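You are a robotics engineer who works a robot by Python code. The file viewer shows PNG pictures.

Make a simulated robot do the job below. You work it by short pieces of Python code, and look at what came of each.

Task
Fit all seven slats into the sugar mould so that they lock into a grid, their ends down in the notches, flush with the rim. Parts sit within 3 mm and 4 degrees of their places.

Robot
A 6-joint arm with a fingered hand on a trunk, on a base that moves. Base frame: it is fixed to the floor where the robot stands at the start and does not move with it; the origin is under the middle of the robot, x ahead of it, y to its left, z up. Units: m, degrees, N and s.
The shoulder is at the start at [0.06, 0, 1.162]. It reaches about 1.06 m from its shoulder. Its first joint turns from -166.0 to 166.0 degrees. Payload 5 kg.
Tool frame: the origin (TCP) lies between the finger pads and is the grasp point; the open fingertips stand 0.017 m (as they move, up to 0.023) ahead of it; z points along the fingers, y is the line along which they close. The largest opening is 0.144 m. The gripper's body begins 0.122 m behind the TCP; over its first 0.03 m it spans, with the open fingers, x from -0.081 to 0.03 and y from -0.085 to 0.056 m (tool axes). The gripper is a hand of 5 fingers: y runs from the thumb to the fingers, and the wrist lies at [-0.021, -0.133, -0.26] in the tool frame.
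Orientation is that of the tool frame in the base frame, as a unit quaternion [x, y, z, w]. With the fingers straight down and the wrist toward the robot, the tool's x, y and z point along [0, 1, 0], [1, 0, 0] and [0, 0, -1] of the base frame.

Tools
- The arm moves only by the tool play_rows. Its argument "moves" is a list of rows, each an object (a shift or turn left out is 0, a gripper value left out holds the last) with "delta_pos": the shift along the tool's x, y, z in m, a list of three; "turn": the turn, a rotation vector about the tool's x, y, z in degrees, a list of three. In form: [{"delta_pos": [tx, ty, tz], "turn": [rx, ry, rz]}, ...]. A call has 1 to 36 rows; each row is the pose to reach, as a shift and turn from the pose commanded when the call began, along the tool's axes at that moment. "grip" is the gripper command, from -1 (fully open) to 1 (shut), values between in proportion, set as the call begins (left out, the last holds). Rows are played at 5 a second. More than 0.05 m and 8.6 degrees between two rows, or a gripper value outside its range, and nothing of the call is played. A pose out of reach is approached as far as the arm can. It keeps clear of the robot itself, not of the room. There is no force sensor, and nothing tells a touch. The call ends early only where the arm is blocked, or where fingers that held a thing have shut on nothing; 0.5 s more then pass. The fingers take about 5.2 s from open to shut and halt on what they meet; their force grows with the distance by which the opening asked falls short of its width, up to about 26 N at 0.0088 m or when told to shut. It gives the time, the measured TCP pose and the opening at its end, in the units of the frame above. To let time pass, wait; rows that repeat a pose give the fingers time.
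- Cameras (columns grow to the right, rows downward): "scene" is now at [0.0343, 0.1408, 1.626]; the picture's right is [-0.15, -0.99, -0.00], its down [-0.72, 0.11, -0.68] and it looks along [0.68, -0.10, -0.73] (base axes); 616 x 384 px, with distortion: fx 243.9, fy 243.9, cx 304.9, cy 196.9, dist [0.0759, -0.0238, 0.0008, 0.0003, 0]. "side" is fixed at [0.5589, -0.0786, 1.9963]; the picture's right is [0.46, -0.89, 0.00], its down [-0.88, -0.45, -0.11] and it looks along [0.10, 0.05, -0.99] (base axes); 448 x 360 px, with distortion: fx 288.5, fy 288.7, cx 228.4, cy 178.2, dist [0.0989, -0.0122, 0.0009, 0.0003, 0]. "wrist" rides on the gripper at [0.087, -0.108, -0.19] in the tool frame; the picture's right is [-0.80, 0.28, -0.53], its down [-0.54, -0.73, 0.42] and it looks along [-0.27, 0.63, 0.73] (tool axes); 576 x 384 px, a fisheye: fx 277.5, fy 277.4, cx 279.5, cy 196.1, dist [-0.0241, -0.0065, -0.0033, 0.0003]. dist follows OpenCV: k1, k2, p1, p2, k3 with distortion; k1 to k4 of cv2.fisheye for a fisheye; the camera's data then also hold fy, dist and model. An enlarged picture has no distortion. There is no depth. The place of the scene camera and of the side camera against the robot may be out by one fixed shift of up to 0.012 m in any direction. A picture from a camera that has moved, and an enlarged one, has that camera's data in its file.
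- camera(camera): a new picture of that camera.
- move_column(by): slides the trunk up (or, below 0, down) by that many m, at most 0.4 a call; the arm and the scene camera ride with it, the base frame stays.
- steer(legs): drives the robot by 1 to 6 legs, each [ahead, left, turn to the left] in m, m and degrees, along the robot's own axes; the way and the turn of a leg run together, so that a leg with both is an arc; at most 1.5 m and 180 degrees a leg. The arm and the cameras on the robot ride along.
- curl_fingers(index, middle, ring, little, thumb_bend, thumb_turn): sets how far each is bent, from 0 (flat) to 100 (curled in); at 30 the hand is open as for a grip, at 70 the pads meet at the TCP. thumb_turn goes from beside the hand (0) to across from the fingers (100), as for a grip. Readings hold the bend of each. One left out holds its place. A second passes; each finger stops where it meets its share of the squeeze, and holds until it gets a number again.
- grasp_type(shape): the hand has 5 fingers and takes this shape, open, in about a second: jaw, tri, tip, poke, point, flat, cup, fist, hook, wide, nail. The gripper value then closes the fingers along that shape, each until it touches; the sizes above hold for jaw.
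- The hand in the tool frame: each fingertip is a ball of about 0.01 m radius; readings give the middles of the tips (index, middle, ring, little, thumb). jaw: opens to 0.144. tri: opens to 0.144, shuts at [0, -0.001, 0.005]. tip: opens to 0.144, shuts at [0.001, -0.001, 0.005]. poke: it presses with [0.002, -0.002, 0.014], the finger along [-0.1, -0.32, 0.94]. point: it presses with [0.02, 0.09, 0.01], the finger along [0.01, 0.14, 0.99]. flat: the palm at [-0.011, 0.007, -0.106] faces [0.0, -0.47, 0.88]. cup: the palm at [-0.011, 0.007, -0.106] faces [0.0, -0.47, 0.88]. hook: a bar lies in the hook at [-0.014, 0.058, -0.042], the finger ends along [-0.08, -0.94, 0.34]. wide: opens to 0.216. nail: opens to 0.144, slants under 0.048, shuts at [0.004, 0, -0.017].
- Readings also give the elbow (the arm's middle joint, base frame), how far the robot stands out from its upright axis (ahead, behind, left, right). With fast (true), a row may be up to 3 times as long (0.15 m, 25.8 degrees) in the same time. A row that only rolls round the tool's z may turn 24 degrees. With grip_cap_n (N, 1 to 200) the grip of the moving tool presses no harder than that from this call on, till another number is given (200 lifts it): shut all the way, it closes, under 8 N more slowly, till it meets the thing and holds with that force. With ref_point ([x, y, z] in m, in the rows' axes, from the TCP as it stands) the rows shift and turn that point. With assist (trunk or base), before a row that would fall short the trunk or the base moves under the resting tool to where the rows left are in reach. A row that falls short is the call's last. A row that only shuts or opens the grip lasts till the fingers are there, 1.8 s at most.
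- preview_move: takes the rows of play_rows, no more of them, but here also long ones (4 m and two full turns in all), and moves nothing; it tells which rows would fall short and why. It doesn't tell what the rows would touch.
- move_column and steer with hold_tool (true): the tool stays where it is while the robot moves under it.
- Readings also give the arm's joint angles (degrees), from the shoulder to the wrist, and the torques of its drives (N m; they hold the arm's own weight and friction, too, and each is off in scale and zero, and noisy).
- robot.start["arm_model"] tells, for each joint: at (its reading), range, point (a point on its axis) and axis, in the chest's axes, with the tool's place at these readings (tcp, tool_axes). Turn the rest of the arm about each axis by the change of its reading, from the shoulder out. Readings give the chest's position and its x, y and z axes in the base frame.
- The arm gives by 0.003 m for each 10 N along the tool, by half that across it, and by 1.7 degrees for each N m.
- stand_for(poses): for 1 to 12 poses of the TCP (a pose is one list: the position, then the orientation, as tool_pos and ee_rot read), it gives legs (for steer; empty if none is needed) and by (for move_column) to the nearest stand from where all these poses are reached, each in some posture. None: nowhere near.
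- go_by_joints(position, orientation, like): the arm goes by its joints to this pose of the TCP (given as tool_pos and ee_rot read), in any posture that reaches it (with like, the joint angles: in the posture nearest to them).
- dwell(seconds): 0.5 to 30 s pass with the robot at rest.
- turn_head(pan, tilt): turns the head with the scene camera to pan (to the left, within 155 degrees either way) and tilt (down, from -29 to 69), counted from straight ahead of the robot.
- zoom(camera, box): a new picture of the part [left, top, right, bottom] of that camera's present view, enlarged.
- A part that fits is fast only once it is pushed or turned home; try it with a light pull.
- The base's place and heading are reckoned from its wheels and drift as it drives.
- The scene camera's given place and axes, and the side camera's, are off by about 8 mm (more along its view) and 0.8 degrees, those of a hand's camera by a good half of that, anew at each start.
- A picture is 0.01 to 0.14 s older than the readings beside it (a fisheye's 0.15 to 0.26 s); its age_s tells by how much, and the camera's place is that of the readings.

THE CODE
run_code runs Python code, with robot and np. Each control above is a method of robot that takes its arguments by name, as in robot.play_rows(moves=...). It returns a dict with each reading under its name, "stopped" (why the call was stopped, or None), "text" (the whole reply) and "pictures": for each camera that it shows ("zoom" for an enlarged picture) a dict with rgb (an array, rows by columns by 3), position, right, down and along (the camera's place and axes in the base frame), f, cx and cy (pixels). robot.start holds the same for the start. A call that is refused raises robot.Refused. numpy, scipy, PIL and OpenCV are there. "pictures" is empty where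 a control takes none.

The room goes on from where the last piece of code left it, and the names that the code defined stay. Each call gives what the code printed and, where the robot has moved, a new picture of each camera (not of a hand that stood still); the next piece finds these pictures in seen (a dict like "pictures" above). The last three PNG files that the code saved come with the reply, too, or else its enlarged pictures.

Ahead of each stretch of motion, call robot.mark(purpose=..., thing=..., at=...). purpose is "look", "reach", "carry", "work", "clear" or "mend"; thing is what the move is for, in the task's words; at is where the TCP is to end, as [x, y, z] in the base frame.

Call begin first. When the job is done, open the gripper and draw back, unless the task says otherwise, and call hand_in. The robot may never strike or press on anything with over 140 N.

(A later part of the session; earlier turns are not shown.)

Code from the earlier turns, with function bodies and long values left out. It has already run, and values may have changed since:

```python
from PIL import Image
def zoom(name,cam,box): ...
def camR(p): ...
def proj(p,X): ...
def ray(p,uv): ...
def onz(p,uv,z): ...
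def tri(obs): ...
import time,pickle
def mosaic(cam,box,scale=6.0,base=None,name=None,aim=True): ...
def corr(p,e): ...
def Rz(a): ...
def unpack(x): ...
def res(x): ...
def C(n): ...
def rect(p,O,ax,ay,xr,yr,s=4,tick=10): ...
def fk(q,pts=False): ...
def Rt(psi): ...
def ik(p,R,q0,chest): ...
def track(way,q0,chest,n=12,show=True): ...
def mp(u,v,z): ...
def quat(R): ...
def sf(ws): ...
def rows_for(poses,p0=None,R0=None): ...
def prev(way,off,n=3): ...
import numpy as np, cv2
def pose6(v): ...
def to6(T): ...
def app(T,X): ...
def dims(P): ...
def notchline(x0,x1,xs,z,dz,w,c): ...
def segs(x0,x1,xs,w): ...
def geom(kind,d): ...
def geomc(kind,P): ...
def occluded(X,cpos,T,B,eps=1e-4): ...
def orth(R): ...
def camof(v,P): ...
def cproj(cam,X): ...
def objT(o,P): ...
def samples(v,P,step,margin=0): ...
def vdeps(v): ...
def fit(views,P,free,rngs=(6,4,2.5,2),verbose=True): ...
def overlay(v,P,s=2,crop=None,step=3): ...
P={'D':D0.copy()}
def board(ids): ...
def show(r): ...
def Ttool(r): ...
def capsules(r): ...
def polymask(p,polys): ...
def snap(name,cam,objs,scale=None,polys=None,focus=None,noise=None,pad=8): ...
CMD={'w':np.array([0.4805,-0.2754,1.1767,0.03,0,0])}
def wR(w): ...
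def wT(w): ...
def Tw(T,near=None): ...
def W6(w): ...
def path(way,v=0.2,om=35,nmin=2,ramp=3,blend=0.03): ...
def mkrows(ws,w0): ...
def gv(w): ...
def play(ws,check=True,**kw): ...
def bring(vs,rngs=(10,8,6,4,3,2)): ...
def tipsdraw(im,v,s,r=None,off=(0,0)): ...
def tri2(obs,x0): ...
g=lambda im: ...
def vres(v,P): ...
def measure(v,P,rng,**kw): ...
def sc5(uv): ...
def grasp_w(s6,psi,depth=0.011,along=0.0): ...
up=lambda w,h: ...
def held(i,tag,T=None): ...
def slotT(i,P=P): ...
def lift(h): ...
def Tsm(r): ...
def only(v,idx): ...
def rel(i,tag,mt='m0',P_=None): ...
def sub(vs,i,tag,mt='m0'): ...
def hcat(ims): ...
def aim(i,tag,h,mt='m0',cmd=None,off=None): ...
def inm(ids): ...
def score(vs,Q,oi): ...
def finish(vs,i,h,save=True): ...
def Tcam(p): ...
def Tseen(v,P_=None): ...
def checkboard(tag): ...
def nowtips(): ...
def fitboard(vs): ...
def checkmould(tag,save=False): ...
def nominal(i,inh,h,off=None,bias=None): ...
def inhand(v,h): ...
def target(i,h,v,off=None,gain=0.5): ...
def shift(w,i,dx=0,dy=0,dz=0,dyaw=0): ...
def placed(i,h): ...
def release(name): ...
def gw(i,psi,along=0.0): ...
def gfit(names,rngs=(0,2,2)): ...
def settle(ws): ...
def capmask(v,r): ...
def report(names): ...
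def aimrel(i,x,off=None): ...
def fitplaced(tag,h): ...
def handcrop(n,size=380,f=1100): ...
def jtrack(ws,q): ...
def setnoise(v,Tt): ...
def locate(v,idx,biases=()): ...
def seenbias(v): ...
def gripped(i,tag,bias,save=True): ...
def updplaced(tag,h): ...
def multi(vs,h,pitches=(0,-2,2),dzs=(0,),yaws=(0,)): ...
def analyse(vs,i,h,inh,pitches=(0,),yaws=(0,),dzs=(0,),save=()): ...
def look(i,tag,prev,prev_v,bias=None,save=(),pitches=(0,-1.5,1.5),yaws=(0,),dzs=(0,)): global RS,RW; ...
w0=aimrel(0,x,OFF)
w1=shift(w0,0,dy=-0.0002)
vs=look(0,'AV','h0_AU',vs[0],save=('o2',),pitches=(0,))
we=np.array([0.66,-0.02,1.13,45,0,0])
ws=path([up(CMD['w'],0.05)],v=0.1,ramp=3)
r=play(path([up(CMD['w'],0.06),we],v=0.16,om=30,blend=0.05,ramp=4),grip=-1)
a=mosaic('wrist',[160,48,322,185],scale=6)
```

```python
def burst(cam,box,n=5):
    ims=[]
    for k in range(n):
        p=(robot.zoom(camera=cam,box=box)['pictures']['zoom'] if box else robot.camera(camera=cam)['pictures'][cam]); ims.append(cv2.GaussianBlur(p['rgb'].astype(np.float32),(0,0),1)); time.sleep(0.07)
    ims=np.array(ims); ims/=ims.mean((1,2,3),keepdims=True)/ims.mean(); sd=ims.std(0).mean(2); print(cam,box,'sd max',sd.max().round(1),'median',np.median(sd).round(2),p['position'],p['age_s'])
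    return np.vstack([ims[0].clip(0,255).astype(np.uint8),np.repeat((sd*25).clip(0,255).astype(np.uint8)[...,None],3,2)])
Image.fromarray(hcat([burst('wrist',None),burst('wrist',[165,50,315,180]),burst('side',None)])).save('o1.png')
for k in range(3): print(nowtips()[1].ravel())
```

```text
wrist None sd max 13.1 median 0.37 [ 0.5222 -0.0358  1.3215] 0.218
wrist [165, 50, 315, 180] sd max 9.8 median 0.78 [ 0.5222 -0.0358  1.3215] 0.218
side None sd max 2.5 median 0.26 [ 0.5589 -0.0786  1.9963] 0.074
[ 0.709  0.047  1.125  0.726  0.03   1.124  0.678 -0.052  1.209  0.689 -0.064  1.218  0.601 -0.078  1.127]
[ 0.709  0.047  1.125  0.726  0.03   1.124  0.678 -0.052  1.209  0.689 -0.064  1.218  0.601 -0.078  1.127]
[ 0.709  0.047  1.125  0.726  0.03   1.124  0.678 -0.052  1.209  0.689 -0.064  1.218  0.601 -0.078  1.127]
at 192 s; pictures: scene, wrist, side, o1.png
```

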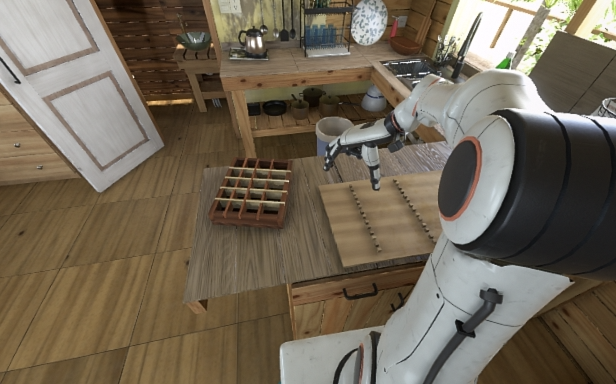

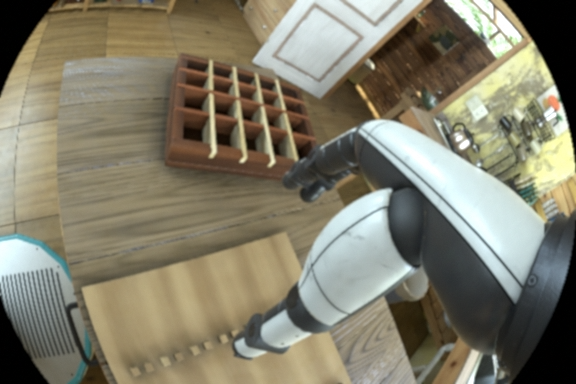

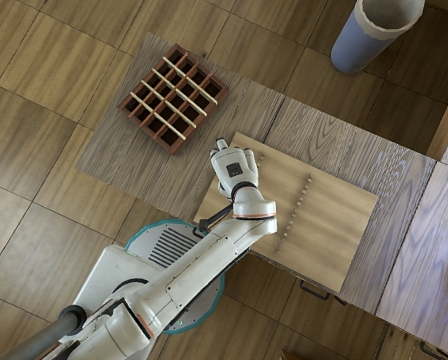

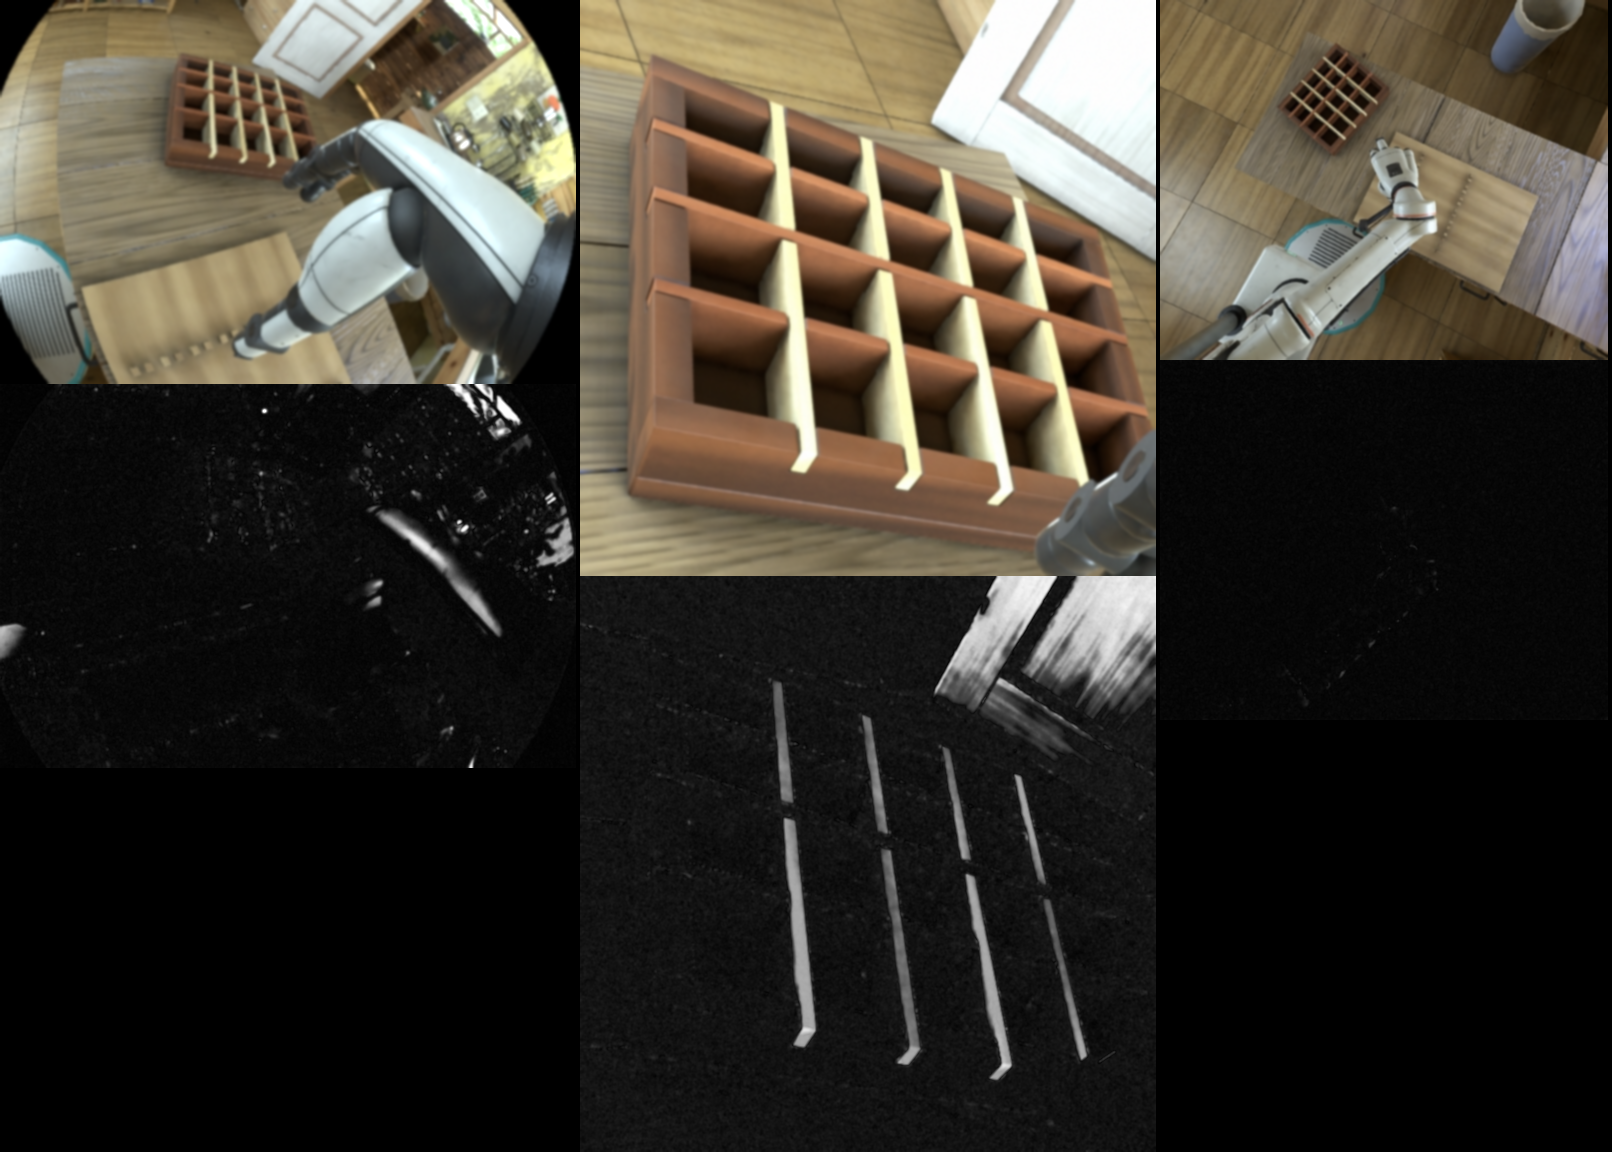

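Request:
hand_in()

```text
Handed in.
```

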